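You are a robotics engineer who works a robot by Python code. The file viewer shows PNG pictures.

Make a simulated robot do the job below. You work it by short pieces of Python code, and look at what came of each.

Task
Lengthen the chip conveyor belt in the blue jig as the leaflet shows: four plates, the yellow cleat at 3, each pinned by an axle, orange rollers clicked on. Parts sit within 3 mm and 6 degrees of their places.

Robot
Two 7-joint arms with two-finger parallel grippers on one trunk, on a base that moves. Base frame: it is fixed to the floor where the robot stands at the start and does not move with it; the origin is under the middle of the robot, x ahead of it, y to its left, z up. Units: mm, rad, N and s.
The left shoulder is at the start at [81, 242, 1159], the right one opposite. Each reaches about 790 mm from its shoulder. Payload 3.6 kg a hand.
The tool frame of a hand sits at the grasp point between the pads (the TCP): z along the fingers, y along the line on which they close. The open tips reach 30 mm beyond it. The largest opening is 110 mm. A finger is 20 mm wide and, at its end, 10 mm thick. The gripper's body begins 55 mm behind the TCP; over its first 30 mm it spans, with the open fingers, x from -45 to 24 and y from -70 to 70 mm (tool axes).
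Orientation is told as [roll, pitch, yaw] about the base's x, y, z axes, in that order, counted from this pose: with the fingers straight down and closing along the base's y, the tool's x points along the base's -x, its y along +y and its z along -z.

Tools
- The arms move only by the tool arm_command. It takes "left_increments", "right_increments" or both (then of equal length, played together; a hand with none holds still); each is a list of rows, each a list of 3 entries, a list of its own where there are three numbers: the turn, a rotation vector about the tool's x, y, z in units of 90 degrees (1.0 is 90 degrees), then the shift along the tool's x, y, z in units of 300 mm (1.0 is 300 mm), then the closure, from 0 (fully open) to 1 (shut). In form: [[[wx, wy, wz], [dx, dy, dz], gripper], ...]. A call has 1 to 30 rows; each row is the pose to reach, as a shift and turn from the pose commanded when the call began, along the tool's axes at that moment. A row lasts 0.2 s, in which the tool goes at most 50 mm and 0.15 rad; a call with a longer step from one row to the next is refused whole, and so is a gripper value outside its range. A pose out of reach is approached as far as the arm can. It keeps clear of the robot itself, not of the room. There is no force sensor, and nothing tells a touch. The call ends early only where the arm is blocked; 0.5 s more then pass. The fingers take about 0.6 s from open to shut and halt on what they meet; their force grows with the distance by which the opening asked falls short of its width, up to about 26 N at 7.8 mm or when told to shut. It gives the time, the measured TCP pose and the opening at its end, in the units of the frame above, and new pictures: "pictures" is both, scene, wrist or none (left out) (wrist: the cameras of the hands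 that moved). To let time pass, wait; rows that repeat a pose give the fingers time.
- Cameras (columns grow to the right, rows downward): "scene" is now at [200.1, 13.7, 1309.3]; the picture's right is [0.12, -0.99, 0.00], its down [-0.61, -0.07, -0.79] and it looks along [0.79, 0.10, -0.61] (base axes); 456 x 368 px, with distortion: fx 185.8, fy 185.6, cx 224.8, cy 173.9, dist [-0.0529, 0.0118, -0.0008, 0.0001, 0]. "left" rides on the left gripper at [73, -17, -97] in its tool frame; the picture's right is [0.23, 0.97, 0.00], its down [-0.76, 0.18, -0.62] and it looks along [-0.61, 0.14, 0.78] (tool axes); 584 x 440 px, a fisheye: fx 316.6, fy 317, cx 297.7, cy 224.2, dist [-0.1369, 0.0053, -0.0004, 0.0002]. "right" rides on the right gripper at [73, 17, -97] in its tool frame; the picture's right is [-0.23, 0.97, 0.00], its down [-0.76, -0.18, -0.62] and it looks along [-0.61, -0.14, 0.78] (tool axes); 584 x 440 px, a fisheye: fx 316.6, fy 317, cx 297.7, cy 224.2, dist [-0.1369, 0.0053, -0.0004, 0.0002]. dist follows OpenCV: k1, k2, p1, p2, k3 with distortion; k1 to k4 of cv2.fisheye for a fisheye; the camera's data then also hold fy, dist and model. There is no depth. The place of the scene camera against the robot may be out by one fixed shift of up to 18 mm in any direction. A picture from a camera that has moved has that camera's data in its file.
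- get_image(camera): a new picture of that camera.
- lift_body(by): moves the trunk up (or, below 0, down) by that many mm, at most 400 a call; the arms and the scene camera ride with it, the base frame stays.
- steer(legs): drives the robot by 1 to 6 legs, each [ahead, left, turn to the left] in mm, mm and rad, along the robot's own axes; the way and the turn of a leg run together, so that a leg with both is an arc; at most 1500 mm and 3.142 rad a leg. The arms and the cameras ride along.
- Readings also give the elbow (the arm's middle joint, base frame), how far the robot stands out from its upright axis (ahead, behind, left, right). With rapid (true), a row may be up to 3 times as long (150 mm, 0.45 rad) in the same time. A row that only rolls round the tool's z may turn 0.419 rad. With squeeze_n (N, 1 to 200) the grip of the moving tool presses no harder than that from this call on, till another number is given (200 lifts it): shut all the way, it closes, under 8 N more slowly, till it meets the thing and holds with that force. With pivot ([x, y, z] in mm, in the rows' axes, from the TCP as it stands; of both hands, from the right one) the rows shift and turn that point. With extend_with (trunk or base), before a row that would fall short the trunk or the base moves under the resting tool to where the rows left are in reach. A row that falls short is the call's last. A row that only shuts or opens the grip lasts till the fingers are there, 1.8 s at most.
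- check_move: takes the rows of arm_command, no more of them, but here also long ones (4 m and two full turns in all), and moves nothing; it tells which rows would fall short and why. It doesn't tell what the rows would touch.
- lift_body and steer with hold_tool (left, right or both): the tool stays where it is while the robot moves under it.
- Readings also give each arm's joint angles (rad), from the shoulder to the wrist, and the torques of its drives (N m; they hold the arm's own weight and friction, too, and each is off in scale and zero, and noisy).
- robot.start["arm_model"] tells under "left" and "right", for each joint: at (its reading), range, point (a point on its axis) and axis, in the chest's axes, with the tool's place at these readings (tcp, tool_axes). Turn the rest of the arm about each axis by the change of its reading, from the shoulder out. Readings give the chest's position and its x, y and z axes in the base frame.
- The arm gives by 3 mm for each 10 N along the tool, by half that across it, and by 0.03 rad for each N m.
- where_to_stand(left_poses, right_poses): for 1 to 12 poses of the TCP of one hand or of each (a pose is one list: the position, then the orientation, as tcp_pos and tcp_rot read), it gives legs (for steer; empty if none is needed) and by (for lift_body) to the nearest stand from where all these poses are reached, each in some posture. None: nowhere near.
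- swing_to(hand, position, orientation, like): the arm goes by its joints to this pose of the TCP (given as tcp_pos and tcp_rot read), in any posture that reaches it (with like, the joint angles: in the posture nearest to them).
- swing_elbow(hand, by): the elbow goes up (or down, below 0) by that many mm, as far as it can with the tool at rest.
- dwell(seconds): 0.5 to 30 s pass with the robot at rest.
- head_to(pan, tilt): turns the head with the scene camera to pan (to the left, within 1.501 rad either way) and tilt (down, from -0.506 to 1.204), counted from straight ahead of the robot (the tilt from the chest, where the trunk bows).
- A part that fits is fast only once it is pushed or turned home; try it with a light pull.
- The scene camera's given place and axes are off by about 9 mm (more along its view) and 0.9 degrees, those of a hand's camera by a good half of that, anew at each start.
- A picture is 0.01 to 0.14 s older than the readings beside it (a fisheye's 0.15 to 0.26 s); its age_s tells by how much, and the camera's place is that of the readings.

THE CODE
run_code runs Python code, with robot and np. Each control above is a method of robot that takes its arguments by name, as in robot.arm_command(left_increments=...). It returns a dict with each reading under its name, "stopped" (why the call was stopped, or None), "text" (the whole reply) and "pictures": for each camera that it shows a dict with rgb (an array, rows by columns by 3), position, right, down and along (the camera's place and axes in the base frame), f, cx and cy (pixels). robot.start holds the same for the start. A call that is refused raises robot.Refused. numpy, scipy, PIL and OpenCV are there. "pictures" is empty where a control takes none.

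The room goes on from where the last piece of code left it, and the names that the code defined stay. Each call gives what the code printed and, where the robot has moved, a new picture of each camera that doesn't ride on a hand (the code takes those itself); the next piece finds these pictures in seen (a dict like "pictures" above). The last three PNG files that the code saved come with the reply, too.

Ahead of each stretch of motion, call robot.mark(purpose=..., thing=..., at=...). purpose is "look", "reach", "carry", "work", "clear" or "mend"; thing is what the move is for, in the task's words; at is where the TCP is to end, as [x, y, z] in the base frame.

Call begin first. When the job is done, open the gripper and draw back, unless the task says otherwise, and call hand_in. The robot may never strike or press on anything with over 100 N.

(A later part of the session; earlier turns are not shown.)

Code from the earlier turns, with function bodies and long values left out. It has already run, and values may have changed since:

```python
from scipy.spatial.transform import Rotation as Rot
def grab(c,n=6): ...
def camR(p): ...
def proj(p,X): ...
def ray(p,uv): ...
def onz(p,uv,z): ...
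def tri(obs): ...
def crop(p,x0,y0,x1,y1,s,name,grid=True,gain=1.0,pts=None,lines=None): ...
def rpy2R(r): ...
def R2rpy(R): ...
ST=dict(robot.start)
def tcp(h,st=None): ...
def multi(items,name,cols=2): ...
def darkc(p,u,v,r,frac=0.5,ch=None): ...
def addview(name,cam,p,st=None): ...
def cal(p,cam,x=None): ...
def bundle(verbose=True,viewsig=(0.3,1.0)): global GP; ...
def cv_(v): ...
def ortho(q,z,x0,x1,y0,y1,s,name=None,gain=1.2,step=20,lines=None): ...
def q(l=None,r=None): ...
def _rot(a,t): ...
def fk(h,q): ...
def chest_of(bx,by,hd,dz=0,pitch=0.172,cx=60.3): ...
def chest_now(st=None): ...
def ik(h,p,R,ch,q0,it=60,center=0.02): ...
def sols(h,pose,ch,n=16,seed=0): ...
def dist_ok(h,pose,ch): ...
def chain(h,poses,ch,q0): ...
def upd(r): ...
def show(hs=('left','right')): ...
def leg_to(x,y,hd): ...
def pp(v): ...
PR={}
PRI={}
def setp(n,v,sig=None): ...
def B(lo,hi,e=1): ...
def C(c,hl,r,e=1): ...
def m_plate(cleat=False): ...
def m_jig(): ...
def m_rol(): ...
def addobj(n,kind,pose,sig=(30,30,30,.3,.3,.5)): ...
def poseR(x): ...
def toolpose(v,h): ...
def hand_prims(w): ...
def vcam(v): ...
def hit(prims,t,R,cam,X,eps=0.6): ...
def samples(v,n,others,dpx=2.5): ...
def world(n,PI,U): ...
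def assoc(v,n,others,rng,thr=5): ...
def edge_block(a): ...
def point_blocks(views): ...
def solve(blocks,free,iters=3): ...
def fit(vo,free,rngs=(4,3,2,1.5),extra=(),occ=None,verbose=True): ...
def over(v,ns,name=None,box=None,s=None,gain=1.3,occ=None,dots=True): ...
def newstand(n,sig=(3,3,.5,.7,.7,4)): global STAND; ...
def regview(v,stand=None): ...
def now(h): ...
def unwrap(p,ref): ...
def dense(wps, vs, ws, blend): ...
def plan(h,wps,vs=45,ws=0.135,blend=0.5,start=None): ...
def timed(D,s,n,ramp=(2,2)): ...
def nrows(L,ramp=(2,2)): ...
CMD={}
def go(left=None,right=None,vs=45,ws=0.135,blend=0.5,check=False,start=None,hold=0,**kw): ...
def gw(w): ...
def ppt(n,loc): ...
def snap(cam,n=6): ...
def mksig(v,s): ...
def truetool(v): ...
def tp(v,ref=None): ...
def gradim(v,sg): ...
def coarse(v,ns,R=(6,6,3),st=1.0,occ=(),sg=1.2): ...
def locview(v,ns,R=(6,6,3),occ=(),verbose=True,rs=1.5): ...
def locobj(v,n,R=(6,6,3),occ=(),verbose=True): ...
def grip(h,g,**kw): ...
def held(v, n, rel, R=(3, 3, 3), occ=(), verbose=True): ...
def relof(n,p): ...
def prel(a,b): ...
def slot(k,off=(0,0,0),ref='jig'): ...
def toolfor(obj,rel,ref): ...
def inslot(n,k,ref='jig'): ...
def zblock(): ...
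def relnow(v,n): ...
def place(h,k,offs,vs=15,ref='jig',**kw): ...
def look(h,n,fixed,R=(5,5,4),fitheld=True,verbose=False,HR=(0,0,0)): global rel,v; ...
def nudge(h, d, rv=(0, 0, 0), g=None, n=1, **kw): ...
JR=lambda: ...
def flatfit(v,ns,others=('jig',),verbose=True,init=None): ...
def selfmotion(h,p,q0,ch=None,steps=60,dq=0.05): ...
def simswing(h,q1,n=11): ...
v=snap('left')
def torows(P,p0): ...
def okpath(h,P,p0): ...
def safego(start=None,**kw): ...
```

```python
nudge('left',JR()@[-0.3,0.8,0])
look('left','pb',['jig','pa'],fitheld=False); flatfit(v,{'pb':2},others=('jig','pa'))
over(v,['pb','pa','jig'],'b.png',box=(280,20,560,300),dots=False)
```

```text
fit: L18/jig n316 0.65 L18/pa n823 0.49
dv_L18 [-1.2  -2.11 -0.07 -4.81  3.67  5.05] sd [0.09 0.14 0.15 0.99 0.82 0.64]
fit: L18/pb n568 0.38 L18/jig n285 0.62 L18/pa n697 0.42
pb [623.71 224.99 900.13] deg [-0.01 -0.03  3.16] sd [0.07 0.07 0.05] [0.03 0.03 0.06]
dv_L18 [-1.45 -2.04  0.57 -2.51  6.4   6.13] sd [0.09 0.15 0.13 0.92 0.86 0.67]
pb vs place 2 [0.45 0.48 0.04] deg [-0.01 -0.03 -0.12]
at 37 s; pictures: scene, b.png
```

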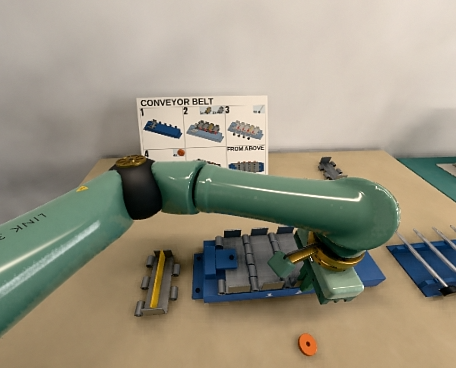

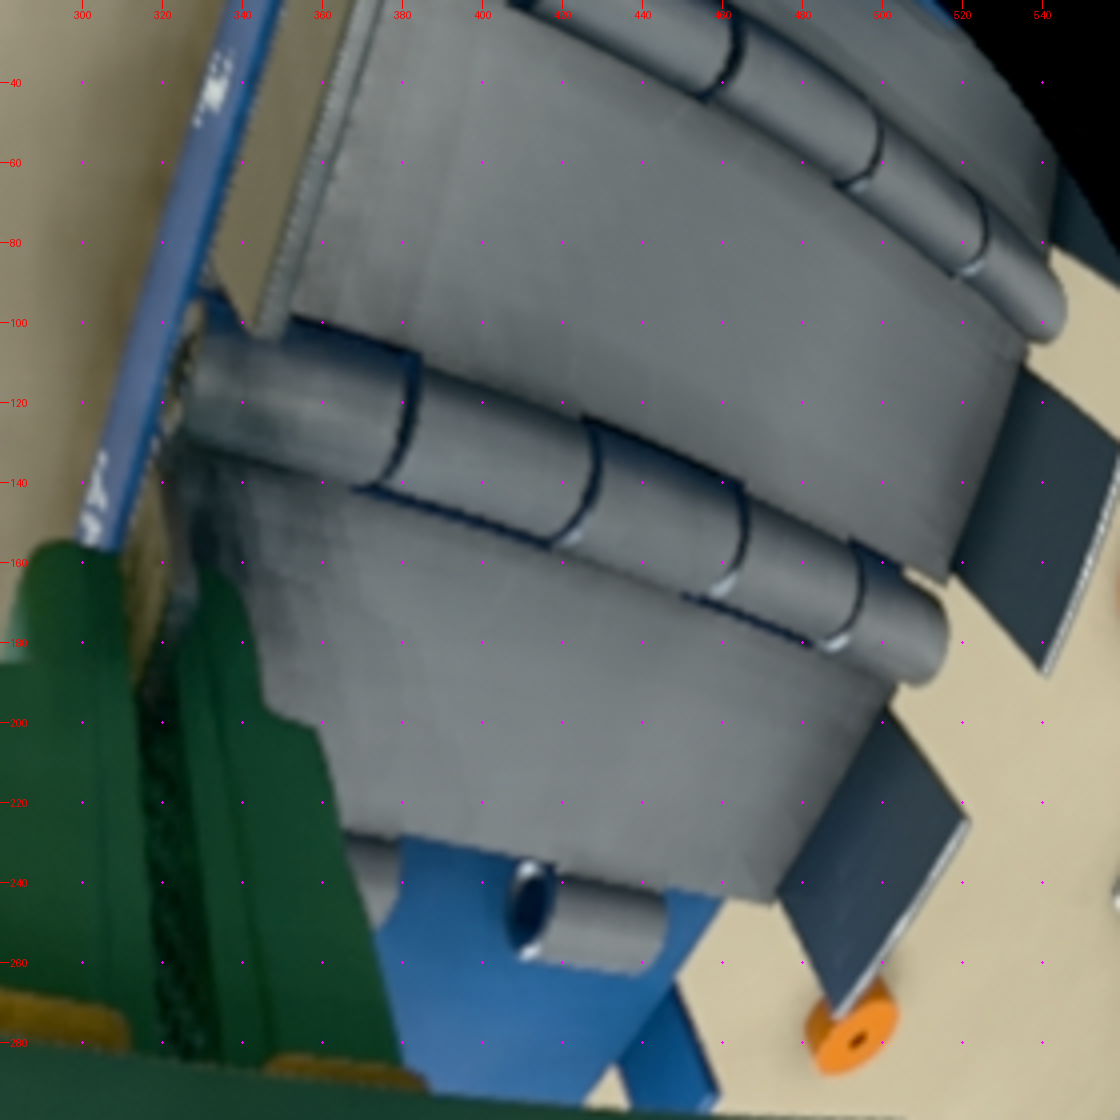

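```python
s=tp(v,CMD['left'])
robot.mark(purpose='clear',thing='second grey plate',at=[s[0],s[1],975])
grip('left',gw(22))
go(left=[np.r_[s[:2],975,s[3:]]],start={'left':s},vs=30)
v1=snap('left'); locview(v1,['jig','pa','pb'],rs=3,verbose=False); flatfit(v1,{'pb':2},others=('jig','pa'))
s=tp(v1,CMD['left'])
cy=PR['py'][:3].copy(); yy=PR['py'][5]; tgt=np.r_[cy[:2],cy[2]+38,0,0,yy]
wps=[np.r_[s[0]+5,s[1]+30,990,0,0,s[5]+.2,gw(24)],np.r_[cy[0]-3,cy[1]-35,990,0,0,yy-.1,gw(26)],np.r_[cy[:2],945,0,0,yy,gw(26)]]
t3=slot(3)[0]
P=go(left=wps+[tgt,np.r_[cy[:2],1000,0,0,yy],np.r_[t3[0],t3[1]-8,1003,0,0,yy],np.r_[t3[0],t3[1]-8,938,0,0,yy]],start={'left':s},check=True)
```

```text
width 21.4
left 3 rows; err [ 0.64 -1.48  0.1 ] [-7.9 12.  -0.6] w 22.1 q [ 1.67 -0.15 -1.48  1.62  2.2  -2.07  1.1 ]
fit: L19/pb n691 0.34 L19/jig n316 0.39 L19/pa n609 0.40
pb [624.06 226.08 900.08] deg [-0.02  0.01  3.27] sd [0.06 0.06 0.05] [0.03 0.03 0.06]
dv_L19 [-1.29 -2.16  2.37 -0.55  5.54  0.48] sd [0.17 0.24 0.16 1.2  0.98 0.84]
pb vs place 2 [ 0.86  1.55 -0.  ] deg [-0.02  0.01 -0.01]
left 25 rows: every row is in reach
at 39 s; pictures: scene
```

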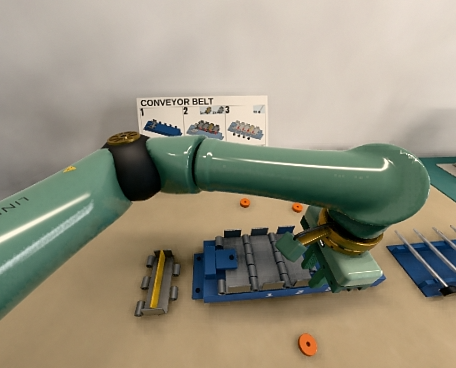

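```python
robot.mark(purpose='reach',thing='yellow cleat plate',at=tgt[:3].tolist())
safego(left=wps,start={'left':s})
v=snap('left'); locview(v,['py','jig'],rs=3,occ=['pa','pb'])
PRI['sh_plate']=(PR['sh_plate'].copy(),np.array([1e-6]*11+[.5,2]))
PR['sh_plate'][11]=1.8
fit({v:['py']},['dv_'+v,'sh_plate'],(3,2,1.5))
s=tp(v,tgt); print(s-tgt)
over(v,['py','jig','pa'],'a.png',box=(0,0,584,320),s=2)
over(v,['py'],'b.png')
```

```text
left 14 rows; err [ 0.55 -0.83  2.8 ] [-2.   4.  -3.1] w 24.9 q [ 1.83  0.85 -1.76  2.41  2.06 -1.74  2.28]
fit: L20/py n801 0.49 L20/jig n551 0.35
dv_L20 [ 0.15  0.55 -2.56  1.03  0.83  1.24] sd [0.15 0.19 0.09 1.   0.73 0.5 ]
fit: L20/py n811 0.29
dv_L20 [ 0.3   0.83 -2.25  3.44 -1.18  2.93] sd [0.45 0.4  0.14 1.94 1.95 1.33]
sh_plate [63.49 59.9  22.73  1.09 -0.49  7.88 11.28 24.12 19.45  2.3  29.41  1.68 34.81] sd [0.   0.   0.   0.   0.   0.   0.   0.   0.   0.   0.   0.03 0.67]
[-0.02 -0.81 55.43 -0.    0.01 -0.01]
at 42 s; pictures: scene, a.png, b.png
```

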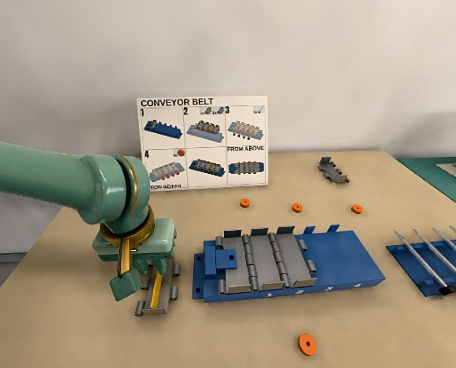

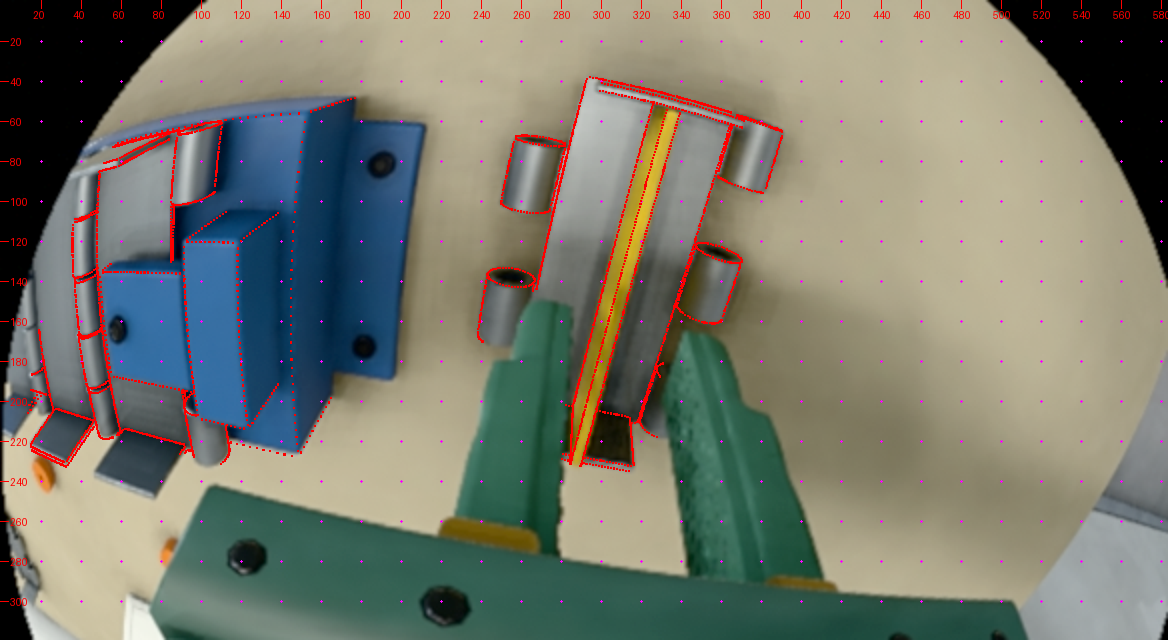

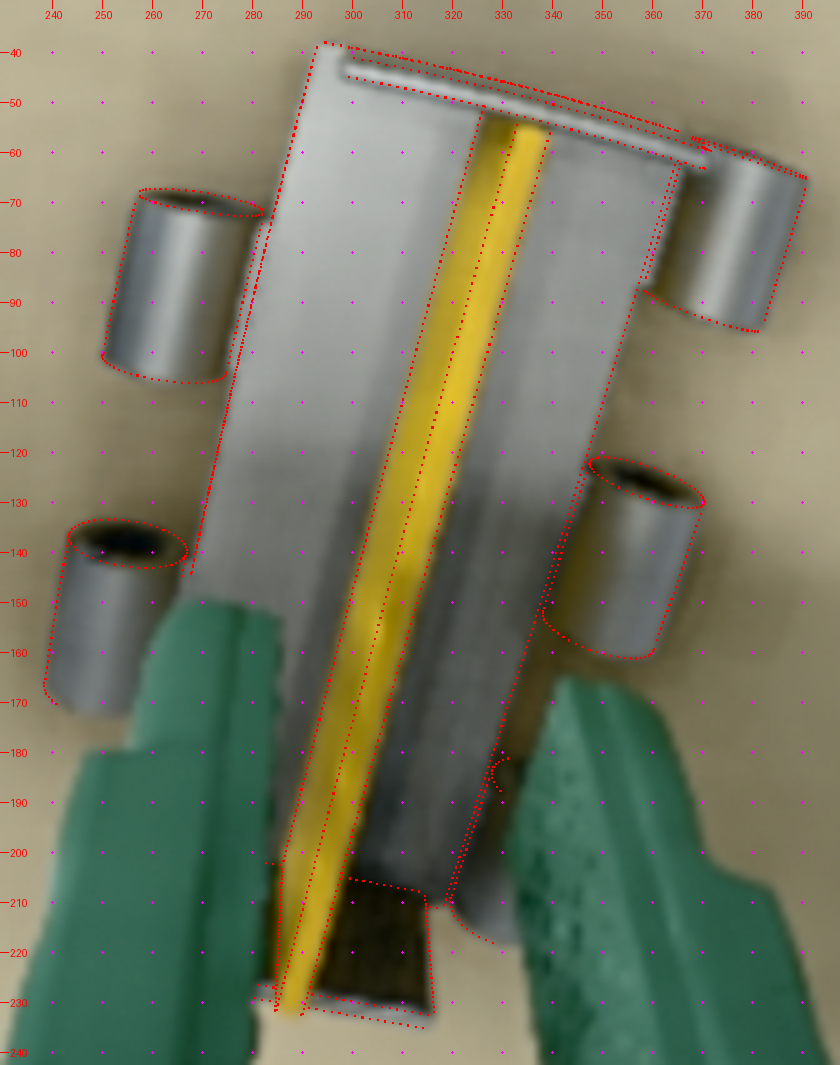

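```python
tgt[2]=cy[2]+39
go(left=[np.r_[tgt,gw(17)]],start={'left':s},vs=25)
v=snap('left'); locview(v,['py'],rs=3,occ=['jig']); s=tp(v,tgt); print(s-tgt)
assert np.abs(s-tgt)[:3].max()<4
rel=relof('py',s); rel=(np.array([rel[0][0],0,rel[0][2]]),rel[1])
grip('left',1.0)
T=toolfor(slot(3,(-2,-7,26)),rel,s); print(T)
wps=[np.r_[s[0],s[1]-3,975,s[3:]],np.r_[s[0]+3,s[1]-50,1003,s[3:]],np.r_[T[0],T[1]+8,1003,T[3:]],T]
robot.mark(purpose='carry',thing='yellow cleat plate',at=T[:3].tolist())
safego(left=wps,start={'left':s},blend=.4)
look('left','py',['jig','pa','pb'],R=(7,7,5),HR=(1,1,1)); inslot('py',3)
over(v,['py','pb','pa','jig'],'b.png',box=(160,20,560,320))
```

```text
left 4 rows; err [-0.05  0.47 -1.4 ] [ 5.  -4.   2.9] w 16.8 q [ 1.68  0.84 -1.8   2.38  1.85 -1.7   2.29]
fit: L21/py n805 0.29
dv_L21 [-0.71 -0.91 -1.65  0.71 -3.07  2.91] sd [0.13 0.16 0.09 1.17 0.89 0.71]
[-0.68  0.36 -1.51  0.   -0.01  0.  ]
width 3.4
[624.69 153.78 963.57   0.    -0.01   0.06]
left 12 rows; err [0.71 0.52 0.63] [ 1.6  4.6 -0.9] w 3.4 q [ 1.82 -0.36 -1.68  1.1   2.25 -1.79  2.21]
fit: L22/jig n592 0.46 L22/pa n426 0.36 L22/pb n452 0.33
dv_L22 [-1.08 -0.82 -3.91 -2.96  0.52 -3.39] sd [0.16 0.18 0.08 0.92 0.62 0.33]
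rel [-0.47  0.2  37.75] change [-0.07  0.2   0.26] rot(obj axes) deg [ 0.16 -0.42  0.01]
py vs place 3 [-1.36 -5.72 29.64] deg [ 0.2  -0.45  0.05]
at 47 s; pictures: scene, b.png
```

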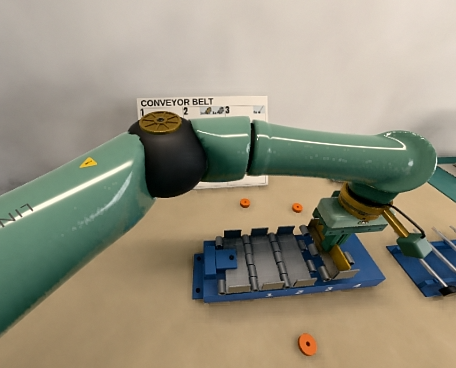

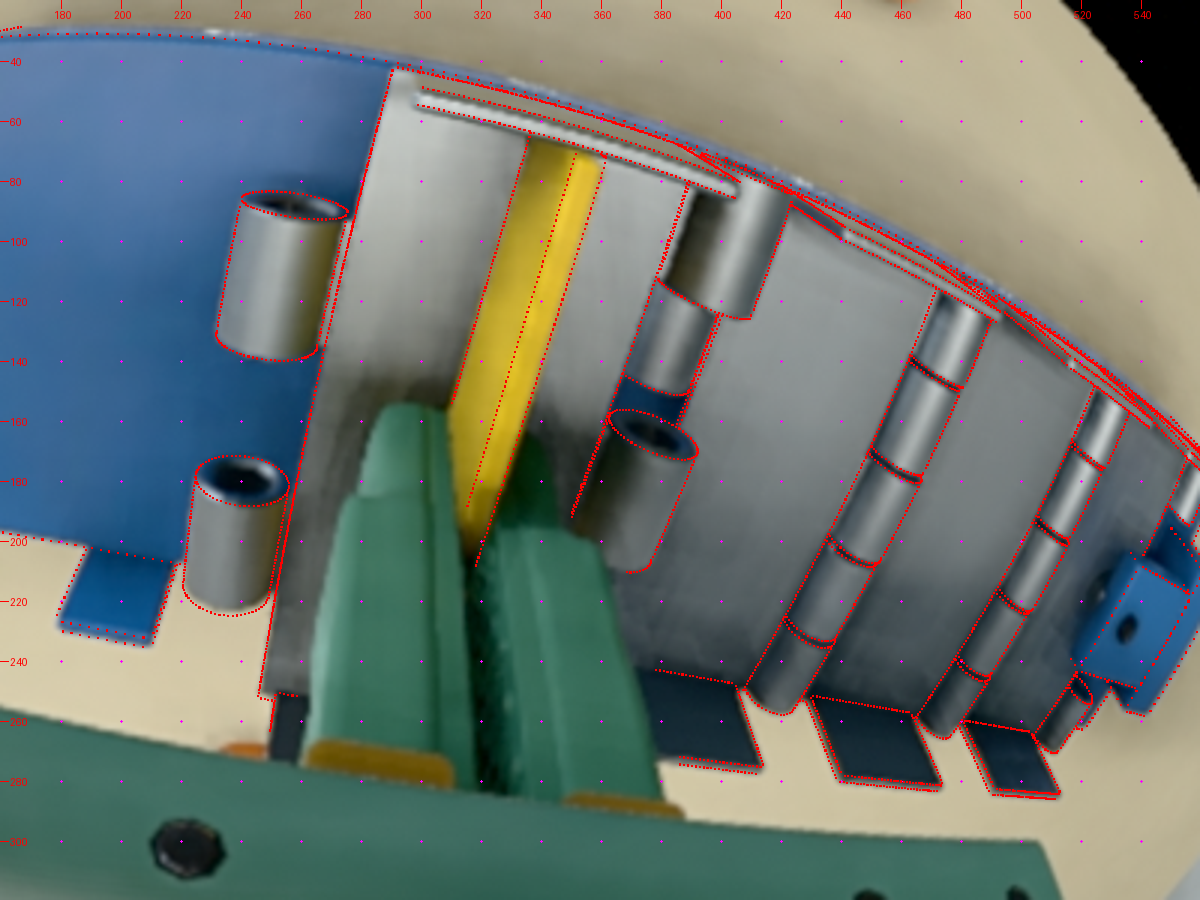

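```python
v_=v
flatfit(['L11','L19',v],{'pa':1},others=('jig',),verbose=False)
flatfit(['L19',v],{'pb':2},others=('jig','pa'),verbose=False)
locview(v,['jig','pa','pb'],occ=['py'],rs=3,verbose=False); rel=held(v,'py',rel,(0,0,0),verbose=False); inslot('py',3)
def place(h,k,offs,vs=15,ref='jig',**kw):
    s=tp(v,CMD[h]); W=[toolfor(slot(k,o,ref),rel,s) for o in offs]; safego(**{h:W},start={h:s},vs=vs,**kw); return W[-1]
place('left',3,[(-1.8,-7,15.5)],vs=8)
look('left','py',['jig','pa','pb']); inslot('py',3)
over(v,['py','pb','pa','jig'],'b.png',box=(160,20,560,320))
```

```text
pa vs place 1 [0.7  0.85 0.01] deg [-0.02  0.    0.06]
pb vs place 2 [ 0.96  1.58 -0.01] deg [-0.02  0.01 -0.08]
py vs place 3 [-1.3  -5.69 29.58] deg [ 0.19 -0.52  0.03]
left 4 rows; err [ 1.71  0.1  -3.05] [ 3.3  3.4 -0.7] w 3.4 q [ 1.78 -0.38 -1.69  1.07  2.23 -1.78  2.19]
fit: L23/jig n563 0.44 L23/pa n402 0.36 L23/pb n599 0.39
dv_L23 [ 0.96 -0.26 -3.57 -6.27 -4.17 -5.25] sd [0.14 0.16 0.07 0.88 0.58 0.33]
rel [-0.3   0.16 37.42] change [ 0.18 -0.04 -0.34] rot(obj axes) deg [0.16 0.18 0.01]
py vs place 3 [-1.34 -8.05 15.74] deg [ 0.17 -0.08  0.09]
at 48 s; pictures: scene, b.png
```

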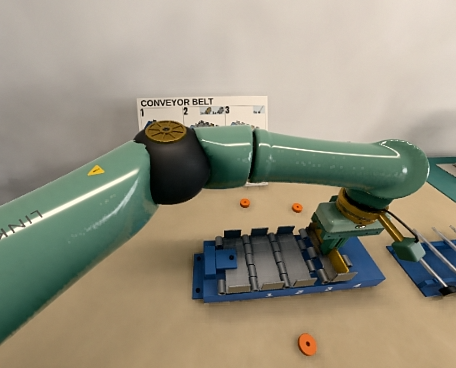

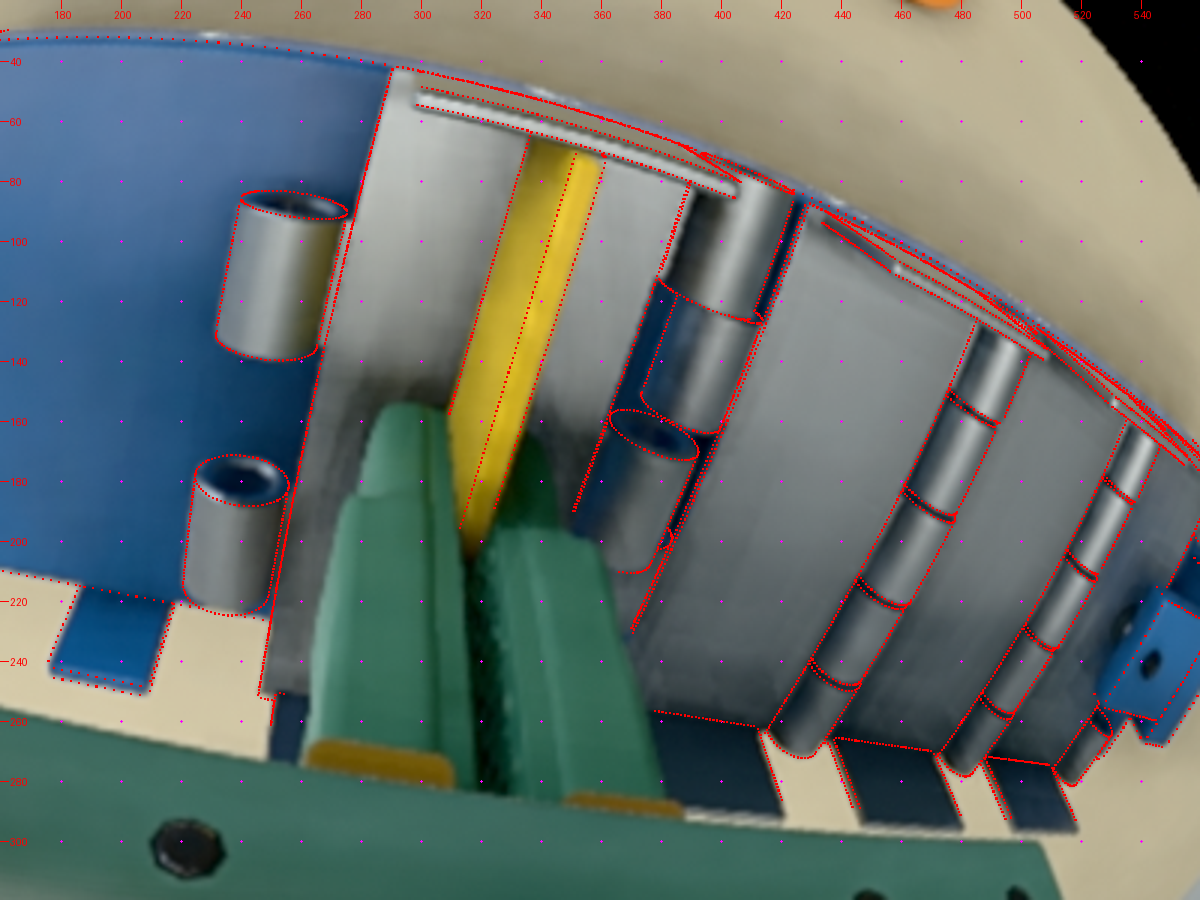

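```python
place('left',3,[(0.9,-8,15),(0.7,-2.5,2.5)],vs=5,blend=0.25)
look('left','py',['jig','pa','pb']); inslot('py',3)
over(v,['py','pb','pa','jig'],'b.png',box=(160,20,560,320))
```

```text
left 5 rows; err [-2.58 -5.19  9.29] [ 4.   1.5 -3.6] w 3.4 q [ 1.78 -0.37 -1.69  1.08  2.22 -1.77  2.19]
fit: L24/jig n558 0.42 L24/pa n406 0.33 L24/pb n605 0.43
dv_L24 [-0.39 -1.01 -1.78 -3.86 -1.22 -2.12] sd [0.14 0.16 0.07 0.88 0.58 0.32]
rel [-0.48  0.37 37.32] change [-0.18  0.21 -0.1 ] rot(obj axes) deg [ 0.61 -0.29 -0.05]
py vs place 3 [-0.63 -8.13 12.41] deg [ 0.76 -0.54 -0.12]
at 49 s; pictures: scene, b.png
```

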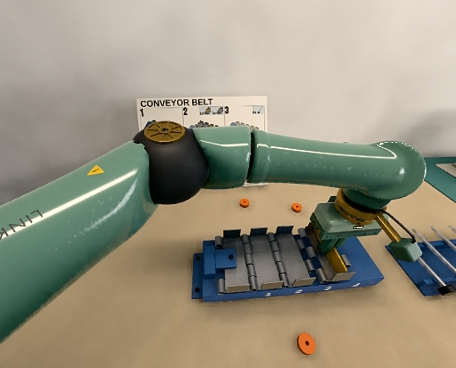

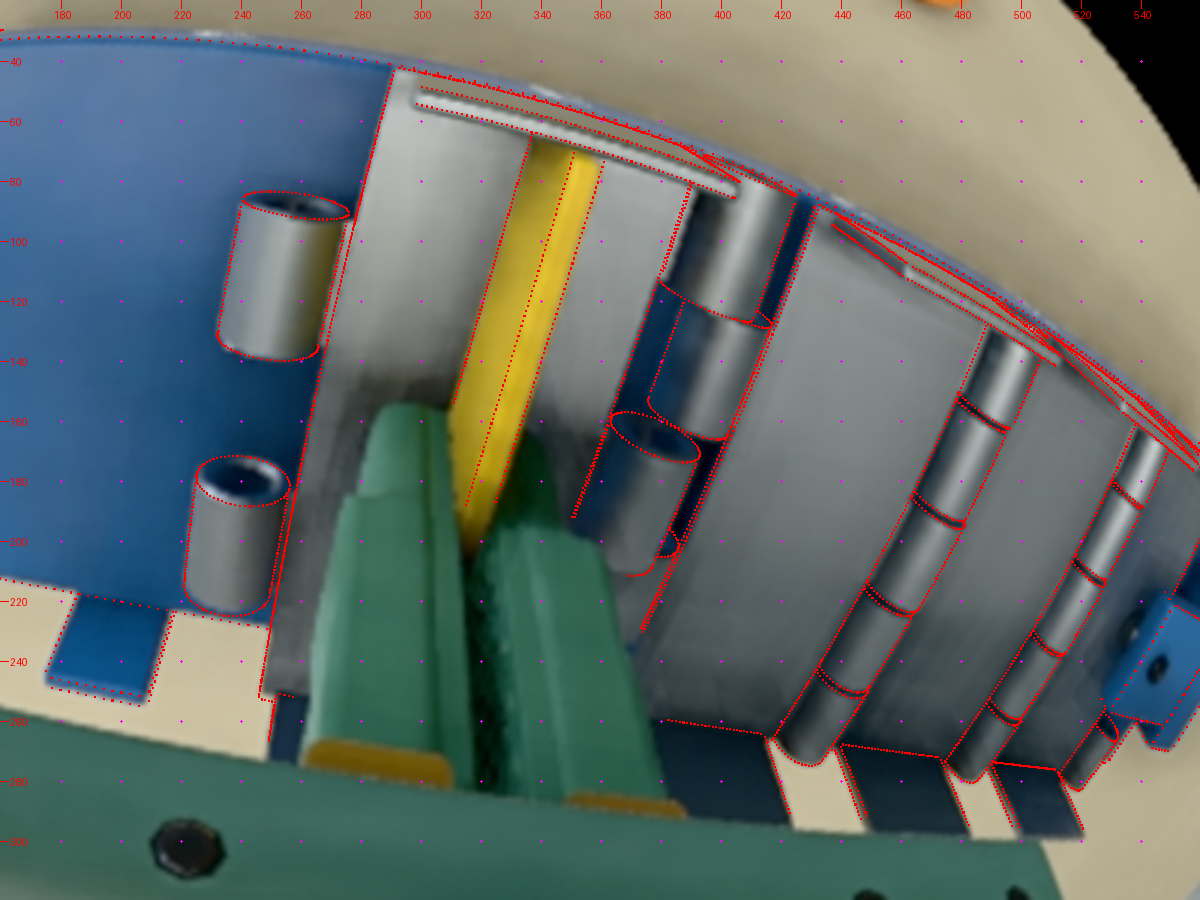

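```python
robot.mark(purpose='mend',thing='yellow cleat plate',at=(CMD['left'][:3]+[1,-6,13]).tolist())
nudge('left',JR()@[0.8,-5.8,13],n=2)
look('left','py',['jig','pa','pb']); inslot('py',3)
over(v,['py','pb','pa','jig'],'b.png',box=(300,50,560,300))
```

```text
fit: L25/jig n567 0.43 L25/pa n393 0.35 L25/pb n587 0.39
dv_L25 [-0.99 -2.02 -1.41 -6.59  0.84 -1.07] sd [0.13 0.16 0.07 0.89 0.58 0.32]
rel [-0.31  0.2  36.64] change [ 0.17 -0.18 -0.68] rot(obj axes) deg [-0.48  0.31  0.06]
py vs place 3 [ 0.78 -7.49 12.52] deg [0.15 0.19 0.03]
at 50 s; pictures: scene, b.png
```

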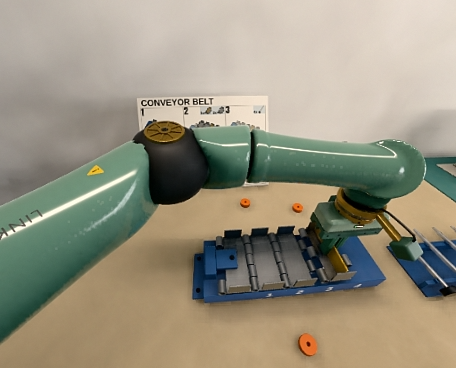

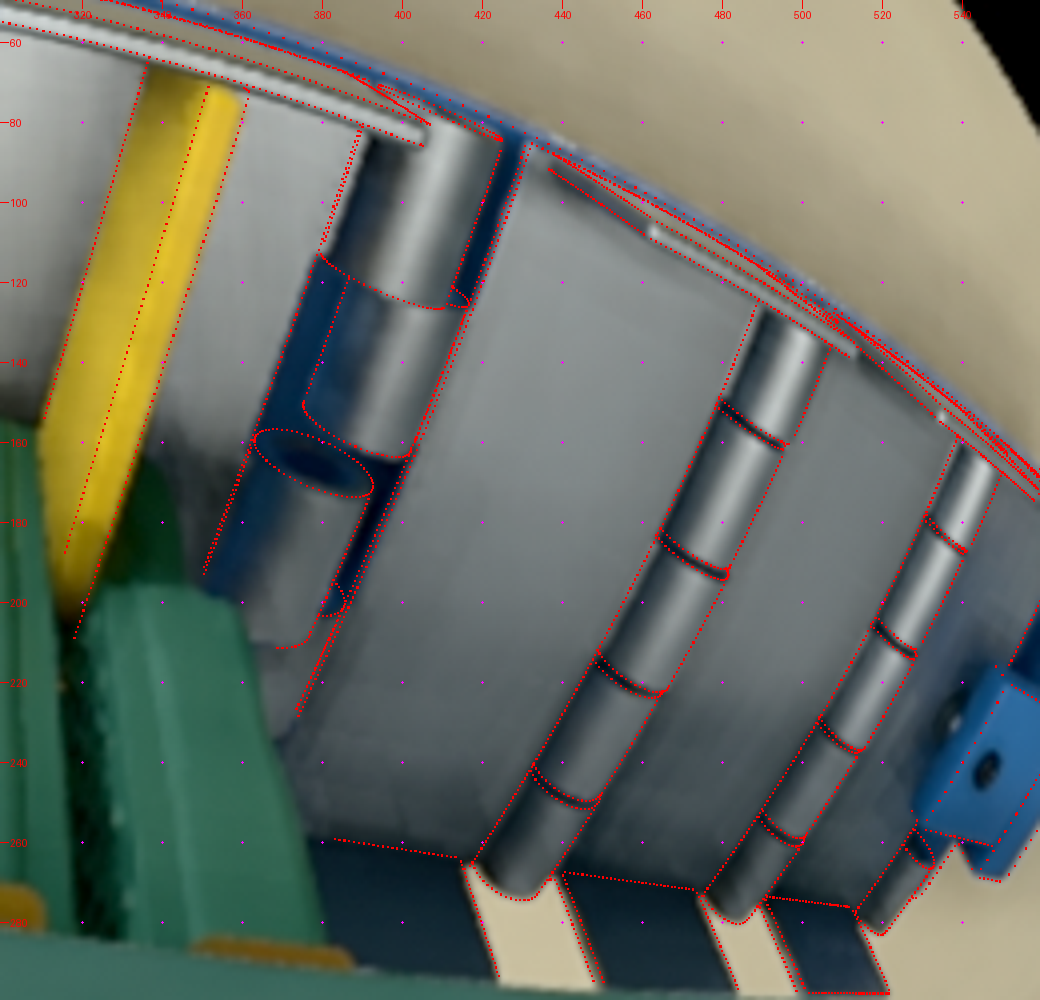

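```python
robot.mark(purpose='carry',thing='yellow cleat plate',at=(slot(3)[0]+[0,0,37]).tolist())
nudge('left',JR()@[0.3,0.5,-5.5],n=2)
look('left','py',['jig','pa','pb']); inslot('py',3)
o=JR().T@(PR['py'][:3]-slot(3)[0])
if o[2]<9.5:
    place('left',3,[(0.7,-2,2),(0.6,0.4,0.2)],vs=4,blend=.25)
    look('left','py',['jig','pa','pb']); inslot('py',3)
over(v,['py','pb','pa','jig'],'b.png',box=(300,50,560,300))
```

```text
fit: L26/jig n532 0.53 L26/pa n373 0.39 L26/pb n619 0.41
dv_L26 [ 0.39 -0.95 -3.33 -4.24 -0.3   0.18] sd [0.14 0.15 0.08 0.89 0.61 0.38]
rel [-0.4   0.18 36.84] change [-0.1  -0.02  0.2 ] rot(obj axes) deg [-0.11 -0.08  0.  ]
py vs place 3 [ 0.74 -8.43  8.99] deg [ 0.02  0.02 -0.  ]
left 5 rows; err [-1.15  0.44  1.47] [-1.7  1.3 -1.2] w 3.3 q [ 1.76 -0.34 -1.71  1.13  2.19 -1.74  2.2 ]
fit: L27/jig n554 0.32 L27/pa n390 0.30 L27/pb n623 0.40
dv_L27 [-2.16 -2.13 -0.38 -2.8  -2.65 -1.74] sd [0.12 0.12 0.05 0.77 0.52 0.29]
rel [-0.54  0.19 36.96] change [-0.14  0.01  0.11] rot(obj axes) deg [-0.01 -0.22 -0.06]
py vs place 3 [ 0.9  -0.47  0.52] deg [-0.14 -0.39 -0.11]
at 52 s; pictures: scene, b.png
```

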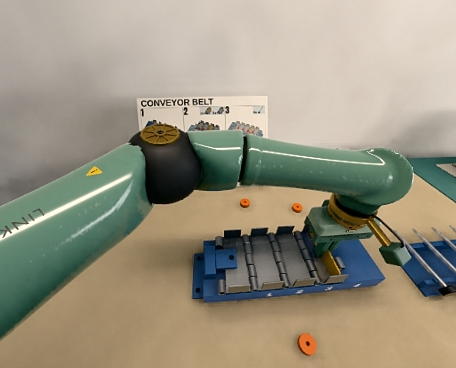

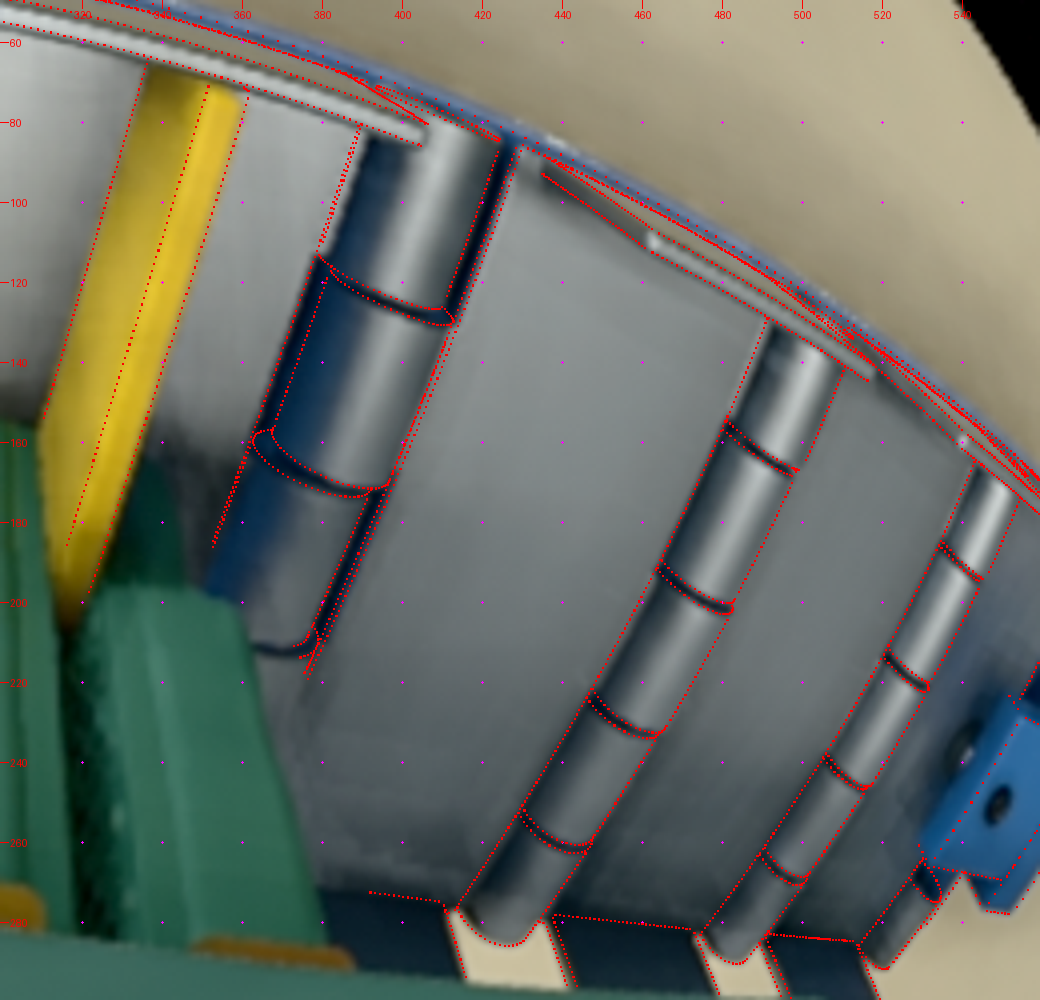

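```python
nudge('left',JR()@[-0.1,1.4,-0.4])
look('left','py',['jig','pa','pb']); inslot('py',3); flatfit(v,{'py':3,'pb':2,'pa':1},others=('jig',))
over(v,['py','pb','pa','jig'],'b.png',box=(300,50,560,300),dots=False)
```

```text
fit: L28/jig n546 0.32 L28/pa n399 0.32 L28/pb n606 0.43
dv_L28 [-0.85 -1.07 -1.04 -2.09 -4.08 -0.83] sd [0.12 0.12 0.05 0.77 0.52 0.29]
rel [-0.61  0.18 37.18] change [-0.07 -0.01  0.22] rot(obj axes) deg [-0.14 -0.11 -0.02]
py vs place 3 [0.96 1.01 0.27] deg [-0.24 -0.41 -0.12]
fit: L28/py n775 0.21 L28/pb n540 0.31 L28/pa n383 0.29 L28/jig n515 0.31
py [627.82 162.03 900.12] deg [-0.03 -0.03  3.17] sd [0.05 0.1  0.05] [0.03 0.03 0.04]
pb [624.15 225.87 900.11] deg [ 0.   -0.01  3.38] sd [0.05 0.12 0.05] [0.03 0.03 0.06]
pa [620.46 288.62 900.07] deg [-0.    0.01  3.38] sd [0.07 0.15 0.05] [0.03 0.03 0.09]
dv_L28 [-1.21 -0.84 -0.88 -0.08 -2.66 -0.11] sd [0.16 0.14 0.06 0.76 0.56 0.33]
py vs place 3 [0.95 0.9  0.04] deg [-0.03 -0.03 -0.11]
pb vs place 2 [0.93 1.34 0.03] deg [ 0.   -0.01  0.1 ]
pa vs place 1 [ 0.84  0.7  -0.01] deg [-0.    0.01  0.1 ]
at 53 s; pictures: scene, b.png
```

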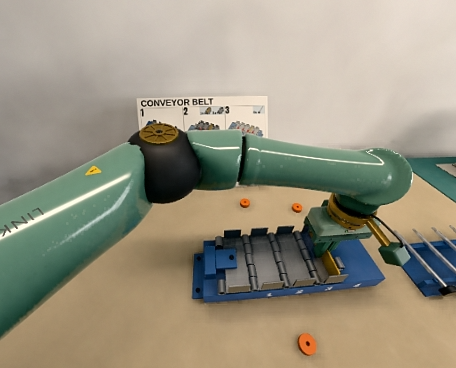

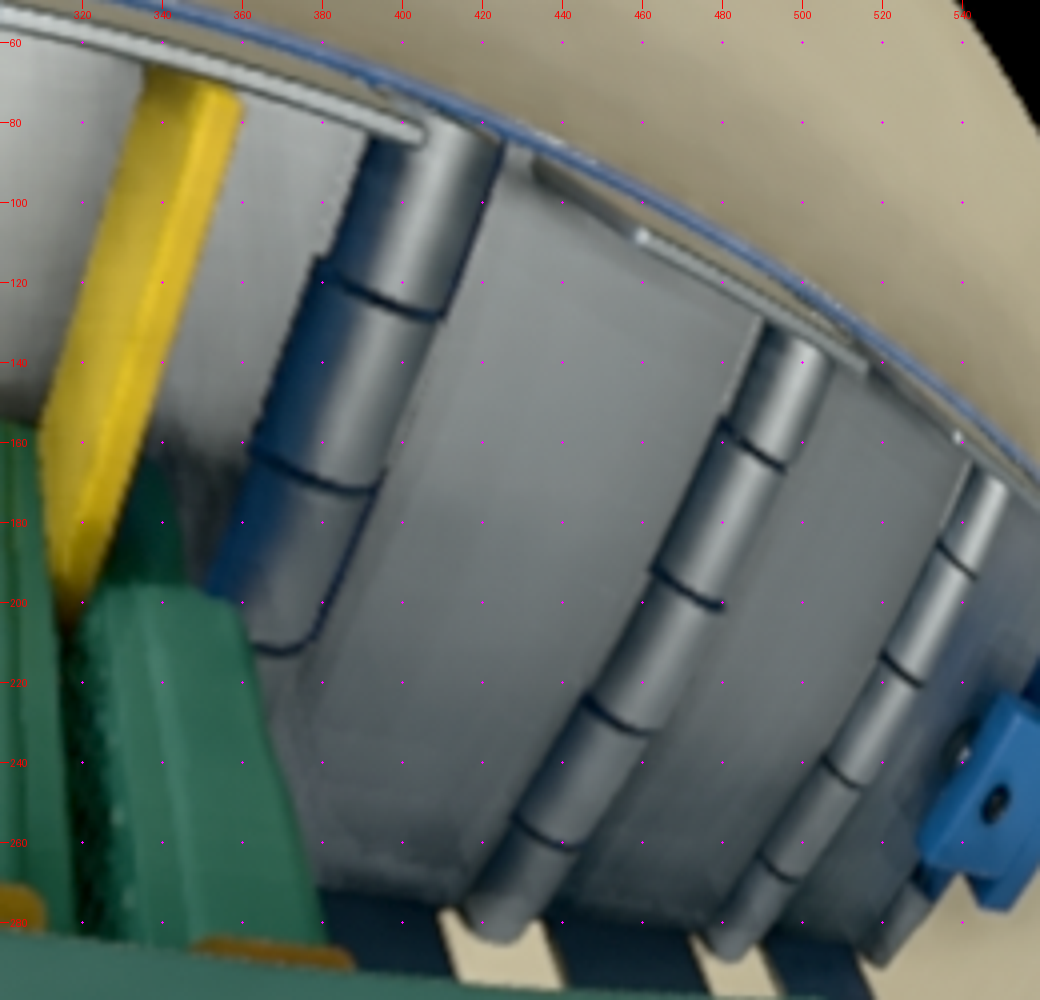

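```python
s=tp(v,CMD['left'])
robot.mark(purpose='clear',thing='yellow cleat plate',at=[s[0],s[1],990])
grip('left',gw(20))
safego(left=[np.r_[s[:2],990,s[3:]]],start={'left':s},vs=30)
v1=snap('left'); locview(v1,['jig','pa','pb','py'],rs=3,verbose=False); flatfit(v1,{'py':3,'pb':2,'pa':1},others=('jig',),verbose=False)
over(v1,['py','pb','pa','jig'],'a.png',box=(100,0,584,300),dots=False)
def pitched(a,yaw):  # fingers forward-down by a from vertical, camera on top
    return R2rpy(Rot.from_euler('z',yaw).as_matrix()@Rot.from_euler('y',-a).as_matrix()@rpy2R([0,0,np.pi]))
o=pitched(np.radians(65),0.057); o[2]-=2*np.pi*(o[2]>0); print(o,rpy2R(o))
wc=ppt('pc',[-58.5,0,0]); yc=PR['pc'][5]-np.pi/2; print(wc,yc)
for st in [(255,40,0.75),(250,10,0.7)]:
    ch=chest_of(*st); hd=st[2]; p0=np.r_[np.array([st[0],st[1],0])+Rot.from_euler('z',hd).apply([422,-397,1150]),0,0,hd-1.06]; print(st)
    seq=[p0,[wc[0],wc[1],945,0,0,yc-np.pi*2],[wc[0],wc[1],890,0,0,yc-np.pi*2],[800,0,1000,0,0,-3],[572,90,1000,0,0,-1.51],[572,90,935,0,0,-1.51]]
    for p,o_ in zip(seq,chain('right',seq,ch,ST['right_joint angles'])): print('  ',np.round(p,1),o_[0],round(o_[1],1),o_[2].round(),round(o_[3],2))
for st in [(-100,200,0.3),(-80,170,0.2),(-120,160,0.3)]:
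    ch=chest_of(*st); print(st)
    seq=[[572,90,1000,0,0,-1.51],[572,90,935,0,0,-1.51],[572,90,1000,0,0,-1.51],[520,-90,950,*o],[520,-90,890,*o],[520,-256,890,*o],[375,115,905,*o],[375,305,905,*o],[530,315,905,*o]]
    for p,o_ in zip(seq,chain('right',seq,ch,[1.7,0.4,-1.6,1.5,-1.9,1.9,-1])): print('  ',np.round(p,1),o_[0],round(o_[1],1),o_[2].round(),round(o_[3],2))
```

```text
width 20.6
left 4 rows; err [ 0.44  1.43 -2.3 ] [-1.3  0.5 -0.8] w 20.6 q [ 1.86 -0.33 -1.66  1.14  2.3  -1.82  2.23]
py vs place 3 [ 1.12  1.56 -0.02] deg [-0.02 -0.01  0.02]
pb vs place 2 [1.2 1.7 0. ] deg [ 0.01 -0.    0.19]
pa vs place 1 [ 0.9   1.1  -0.01] deg [-0.    0.   -0.07]
[-0.    1.13 -3.08] [[ 0.42  0.06  0.9 ]
 [ 0.02 -1.    0.05]
 [ 0.91 -0.   -0.42]]
[1037.96  -43.88  855.37] 1.62154352443872
(255, 40, 0.75)
   [ 834.4   37.2 1150.     0.     0.    -0.3] [ 2.51  1.22 -1.92  1.81 -2.14  2.4  -2.4 ] 0.1 [ 746. -221. 1244.] 0.46
   [1038.   -43.9  945.     0.     0.    -4.7] [ 1.76  1.13 -1.71  0.94 -2.05  1.78  1.52] 0.1 [ 779. -170. 1159.] 0.49
   [1038.   -43.9  890.     0.     0.    -4.7] [ 1.61  1.1  -1.67  0.89 -1.97  1.63  1.56] 0.0 [ 780. -163. 1136.] 0.83
   [ 800    0 1000    0    0   -3] [ 1.65  1.51 -1.37  2.16 -2.2   2.05  0.57] 0.0 [ 723. -278. 1161.] 0.35
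   [ 572.    90.  1000.     0.     0.    -1.5] [ 1.98  0.92 -1.65  2.49 -1.97  1.81  0.29] 107.0 [ 786. -111. 1207.] 0.02
   [572.   90.  935.    0.    0.   -1.5] [ 1.84  0.9  -1.86  2.49 -2.25  1.71  0.37] 115.2 [ 790. -101. 1173.] 0.02
(250, 10, 0.7)
   [ 828.5  -21.8 1150.     0.     0.    -0.4] [ 2.51  1.22 -1.92  1.81 -2.14  2.4  -2.4 ] 0.1 [ 728. -276. 1244.] 0.46
   [1038.   -43.9  945.     0.     0.    -4.7] [ 1.77  0.93 -1.75  0.78 -1.99  1.77  1.51] 0.0 [ 777. -166. 1160.] 0.51
   [1038.   -43.9  890.     0.     0.    -4.7] [ 1.64  0.9  -1.72  0.71 -1.93  1.64  1.54] 0.0 [ 777. -157. 1133.] 0.68
   [ 800    0 1000    0    0   -3] [ 1.89  1.32 -1.64  2.07 -2.15  1.98  0.66] 0.0 [ 737. -282. 1174.] 0.44
   [ 572.    90.  1000.     0.     0.    -1.5] [ 2.01  0.75 -1.7   2.49 -1.95  1.74  0.28] 15.9 [ 774. -115. 1221.] 0.02
   [572.   90.  935.    0.    0.   -1.5] [ 1.87  0.72 -1.86  2.49 -2.17  1.64  0.36] 20.4 [ 778. -104. 1185.] 0.02
(-100, 200, 0.3)
   [ 572.    90.  1000.     0.     0.    -1.5] [ 1.94  0.66 -1.83  1.16 -1.94  1.82 -1.43] 0.0 [ 346.  -91. 1204.] 0.73
   [572.   90.  935.    0.    0.   -1.5] [ 1.8   0.66 -1.81  1.15 -1.95  1.68 -1.36] 0.0 [ 350.  -90. 1169.] 0.73
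   [ 572.    90.  1000.     0.     0.    -1.5] [ 1.94  0.66 -1.84  1.16 -1.94  1.82 -1.43] 0.0 [ 346.  -91. 1204.] 0.73
   [520.  -90.  950.   -0.    1.1  -3.1] [ 0.97  1.56 -1.23  2.21 -2.84  1.01  1.38] 244.2 [ 166. -297. 1146.] 0.02
   [520.  -90.  890.   -0.    1.1  -3.1] [ 0.67  1.47 -1.06  2.17 -2.84  1.06  1.46] 330.8 [ 176. -290. 1118.] 0.02
   [ 520.  -256.   890.    -0.     1.1   -3.1] [ 2.63  2.08 -2.55  1.71 -2.54  0.33  0.42] 351.0 [  65. -296. 1038.] 0.02
   [375.  115.  905.   -0.    1.1  -3.1] [ 2.29 -0.38 -2.55  2.49 -2.84  1.72  2.97] 374.0 [ 252.  193. 1287.] 0.02
   [375.  305.  905.   -0.    1.1  -3.1] [ 2.1  -0.32 -2.51  1.96 -2.84  1.8   2.24] 205.3 [ 282.  184. 1241.] 0.02
   [530.  315.  905.   -0.    1.1  -3.1] [ 1.98 -0.09 -2.55  1.53 -2.84  1.39  2.06] 13.2 [ 327.  126. 1210.] 0.02
(-80, 170, 0.2)
   [ 572.    90.  1000.     0.     0.    -1.5] [ 1.93  0.44 -1.83  1.07 -1.9   1.8  -1.39] 0.0 [ 352.  -98. 1206.] 0.73
   [572.   90.  935.    0.    0.   -1.5] [ 1.8   0.44 -1.82  1.07 -1.92  1.67 -1.32] 0.0 [ 356.  -97. 1170.] 0.73
   [ 572.    90.  1000.     0.     0.    -1.5] [ 1.93  0.44 -1.84  1.07 -1.9   1.8  -1.39] 0.0 [ 352.  -98. 1207.] 0.73
   [520.  -90.  950.   -0.    1.1  -3.1] [ 1.03  1.35 -1.22  2.25 -2.84  1.2   1.18] 254.6 [ 182. -328. 1106.] 0.02
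   [520.  -90.  890.   -0.    1.1  -3.1] [ 1.89  1.2  -2.35  2.24 -2.84  1.29  1.62] 373.6 [ 233. -302. 1159.] 0.02
   [ 520.  -256.   890.    -0.     1.1   -3.1] [ 0.67  1.58 -1.13  1.93 -2.84  0.59  1.84] 370.2 [ 129. -353. 1146.] 0.02
   [375.  115.  905.   -0.    1.1  -3.1] [ 2.27 -0.38 -2.55  2.39 -2.84  1.73  2.77] 440.6 [ 272.  129. 1282.] 0.02
   [375.  305.  905.   -0.    1.1  -3.1] [ 2.03 -0.38 -2.39  1.8  -2.84  1.84  2.07] 115.0 [ 290.  136. 1220.] 0.02
   [530.  315.  905.   -0.    1.1  -3.1] [ 1.89 -0.23 -2.42  1.35 -2.84  1.41  1.89] 18.3 [ 321.   96. 1182.] 0.02
(-120, 160, 0.3)
   [ 572.    90.  1000.     0.     0.    -1.5] [ 1.91  0.48 -1.84  0.93 -1.91  1.83 -1.49] 0.0 [ 337.  -78. 1201.] 0.73
   [572.   90.  935.    0.    0.   -1.5] [ 1.78  0.49 -1.82  0.93 -1.92  1.7  -1.42] 0.0 [ 339.  -77. 1165.] 0.73
   [ 572.    90.  1000.     0.     0.    -1.5] [ 1.91  0.48 -1.84  0.93 -1.91  1.83 -1.49] 0.0 [ 337.  -78. 1201.] 0.72
   [520.  -90.  950.   -0.    1.1  -3.1] [ 0.98  1.42 -1.17  2.17 -2.84  1.13  1.24] 238.4 [ 176. -320. 1117.] 0.02
   [520.  -90.  890.   -0.    1.1  -3.1] [ 1.5   1.35 -1.89  2.14 -2.84  1.19  1.5 ] 338.3 [ 203. -305. 1128.] 0.02
   [ 520.  -256.   890.    -0.     1.1   -3.1] [ 1.17  1.62 -1.64  1.86 -2.84  0.58  1.92] 333.3 [ 129. -344. 1151.] 0.02
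   [375.  115.  905.   -0.    1.1  -3.1] [ 2.27 -0.3  -2.55  2.39 -2.84  1.69  2.76] 428.0 [ 248.  135. 1287.] 0.02
   [375.  305.  905.   -0.    1.1  -3.1] [ 2.03 -0.3  -2.45  1.78 -2.84  1.77  2.09] 162.2 [ 268.  143. 1223.] 0.02
   [530.  315.  905.   -0.    1.1  -3.1] [ 1.87 -0.11 -2.43  1.29 -2.84  1.36  1.87] 0.7 [ 307.   94. 1176.] 0.02
at 54 s; pictures: scene, a.png
```

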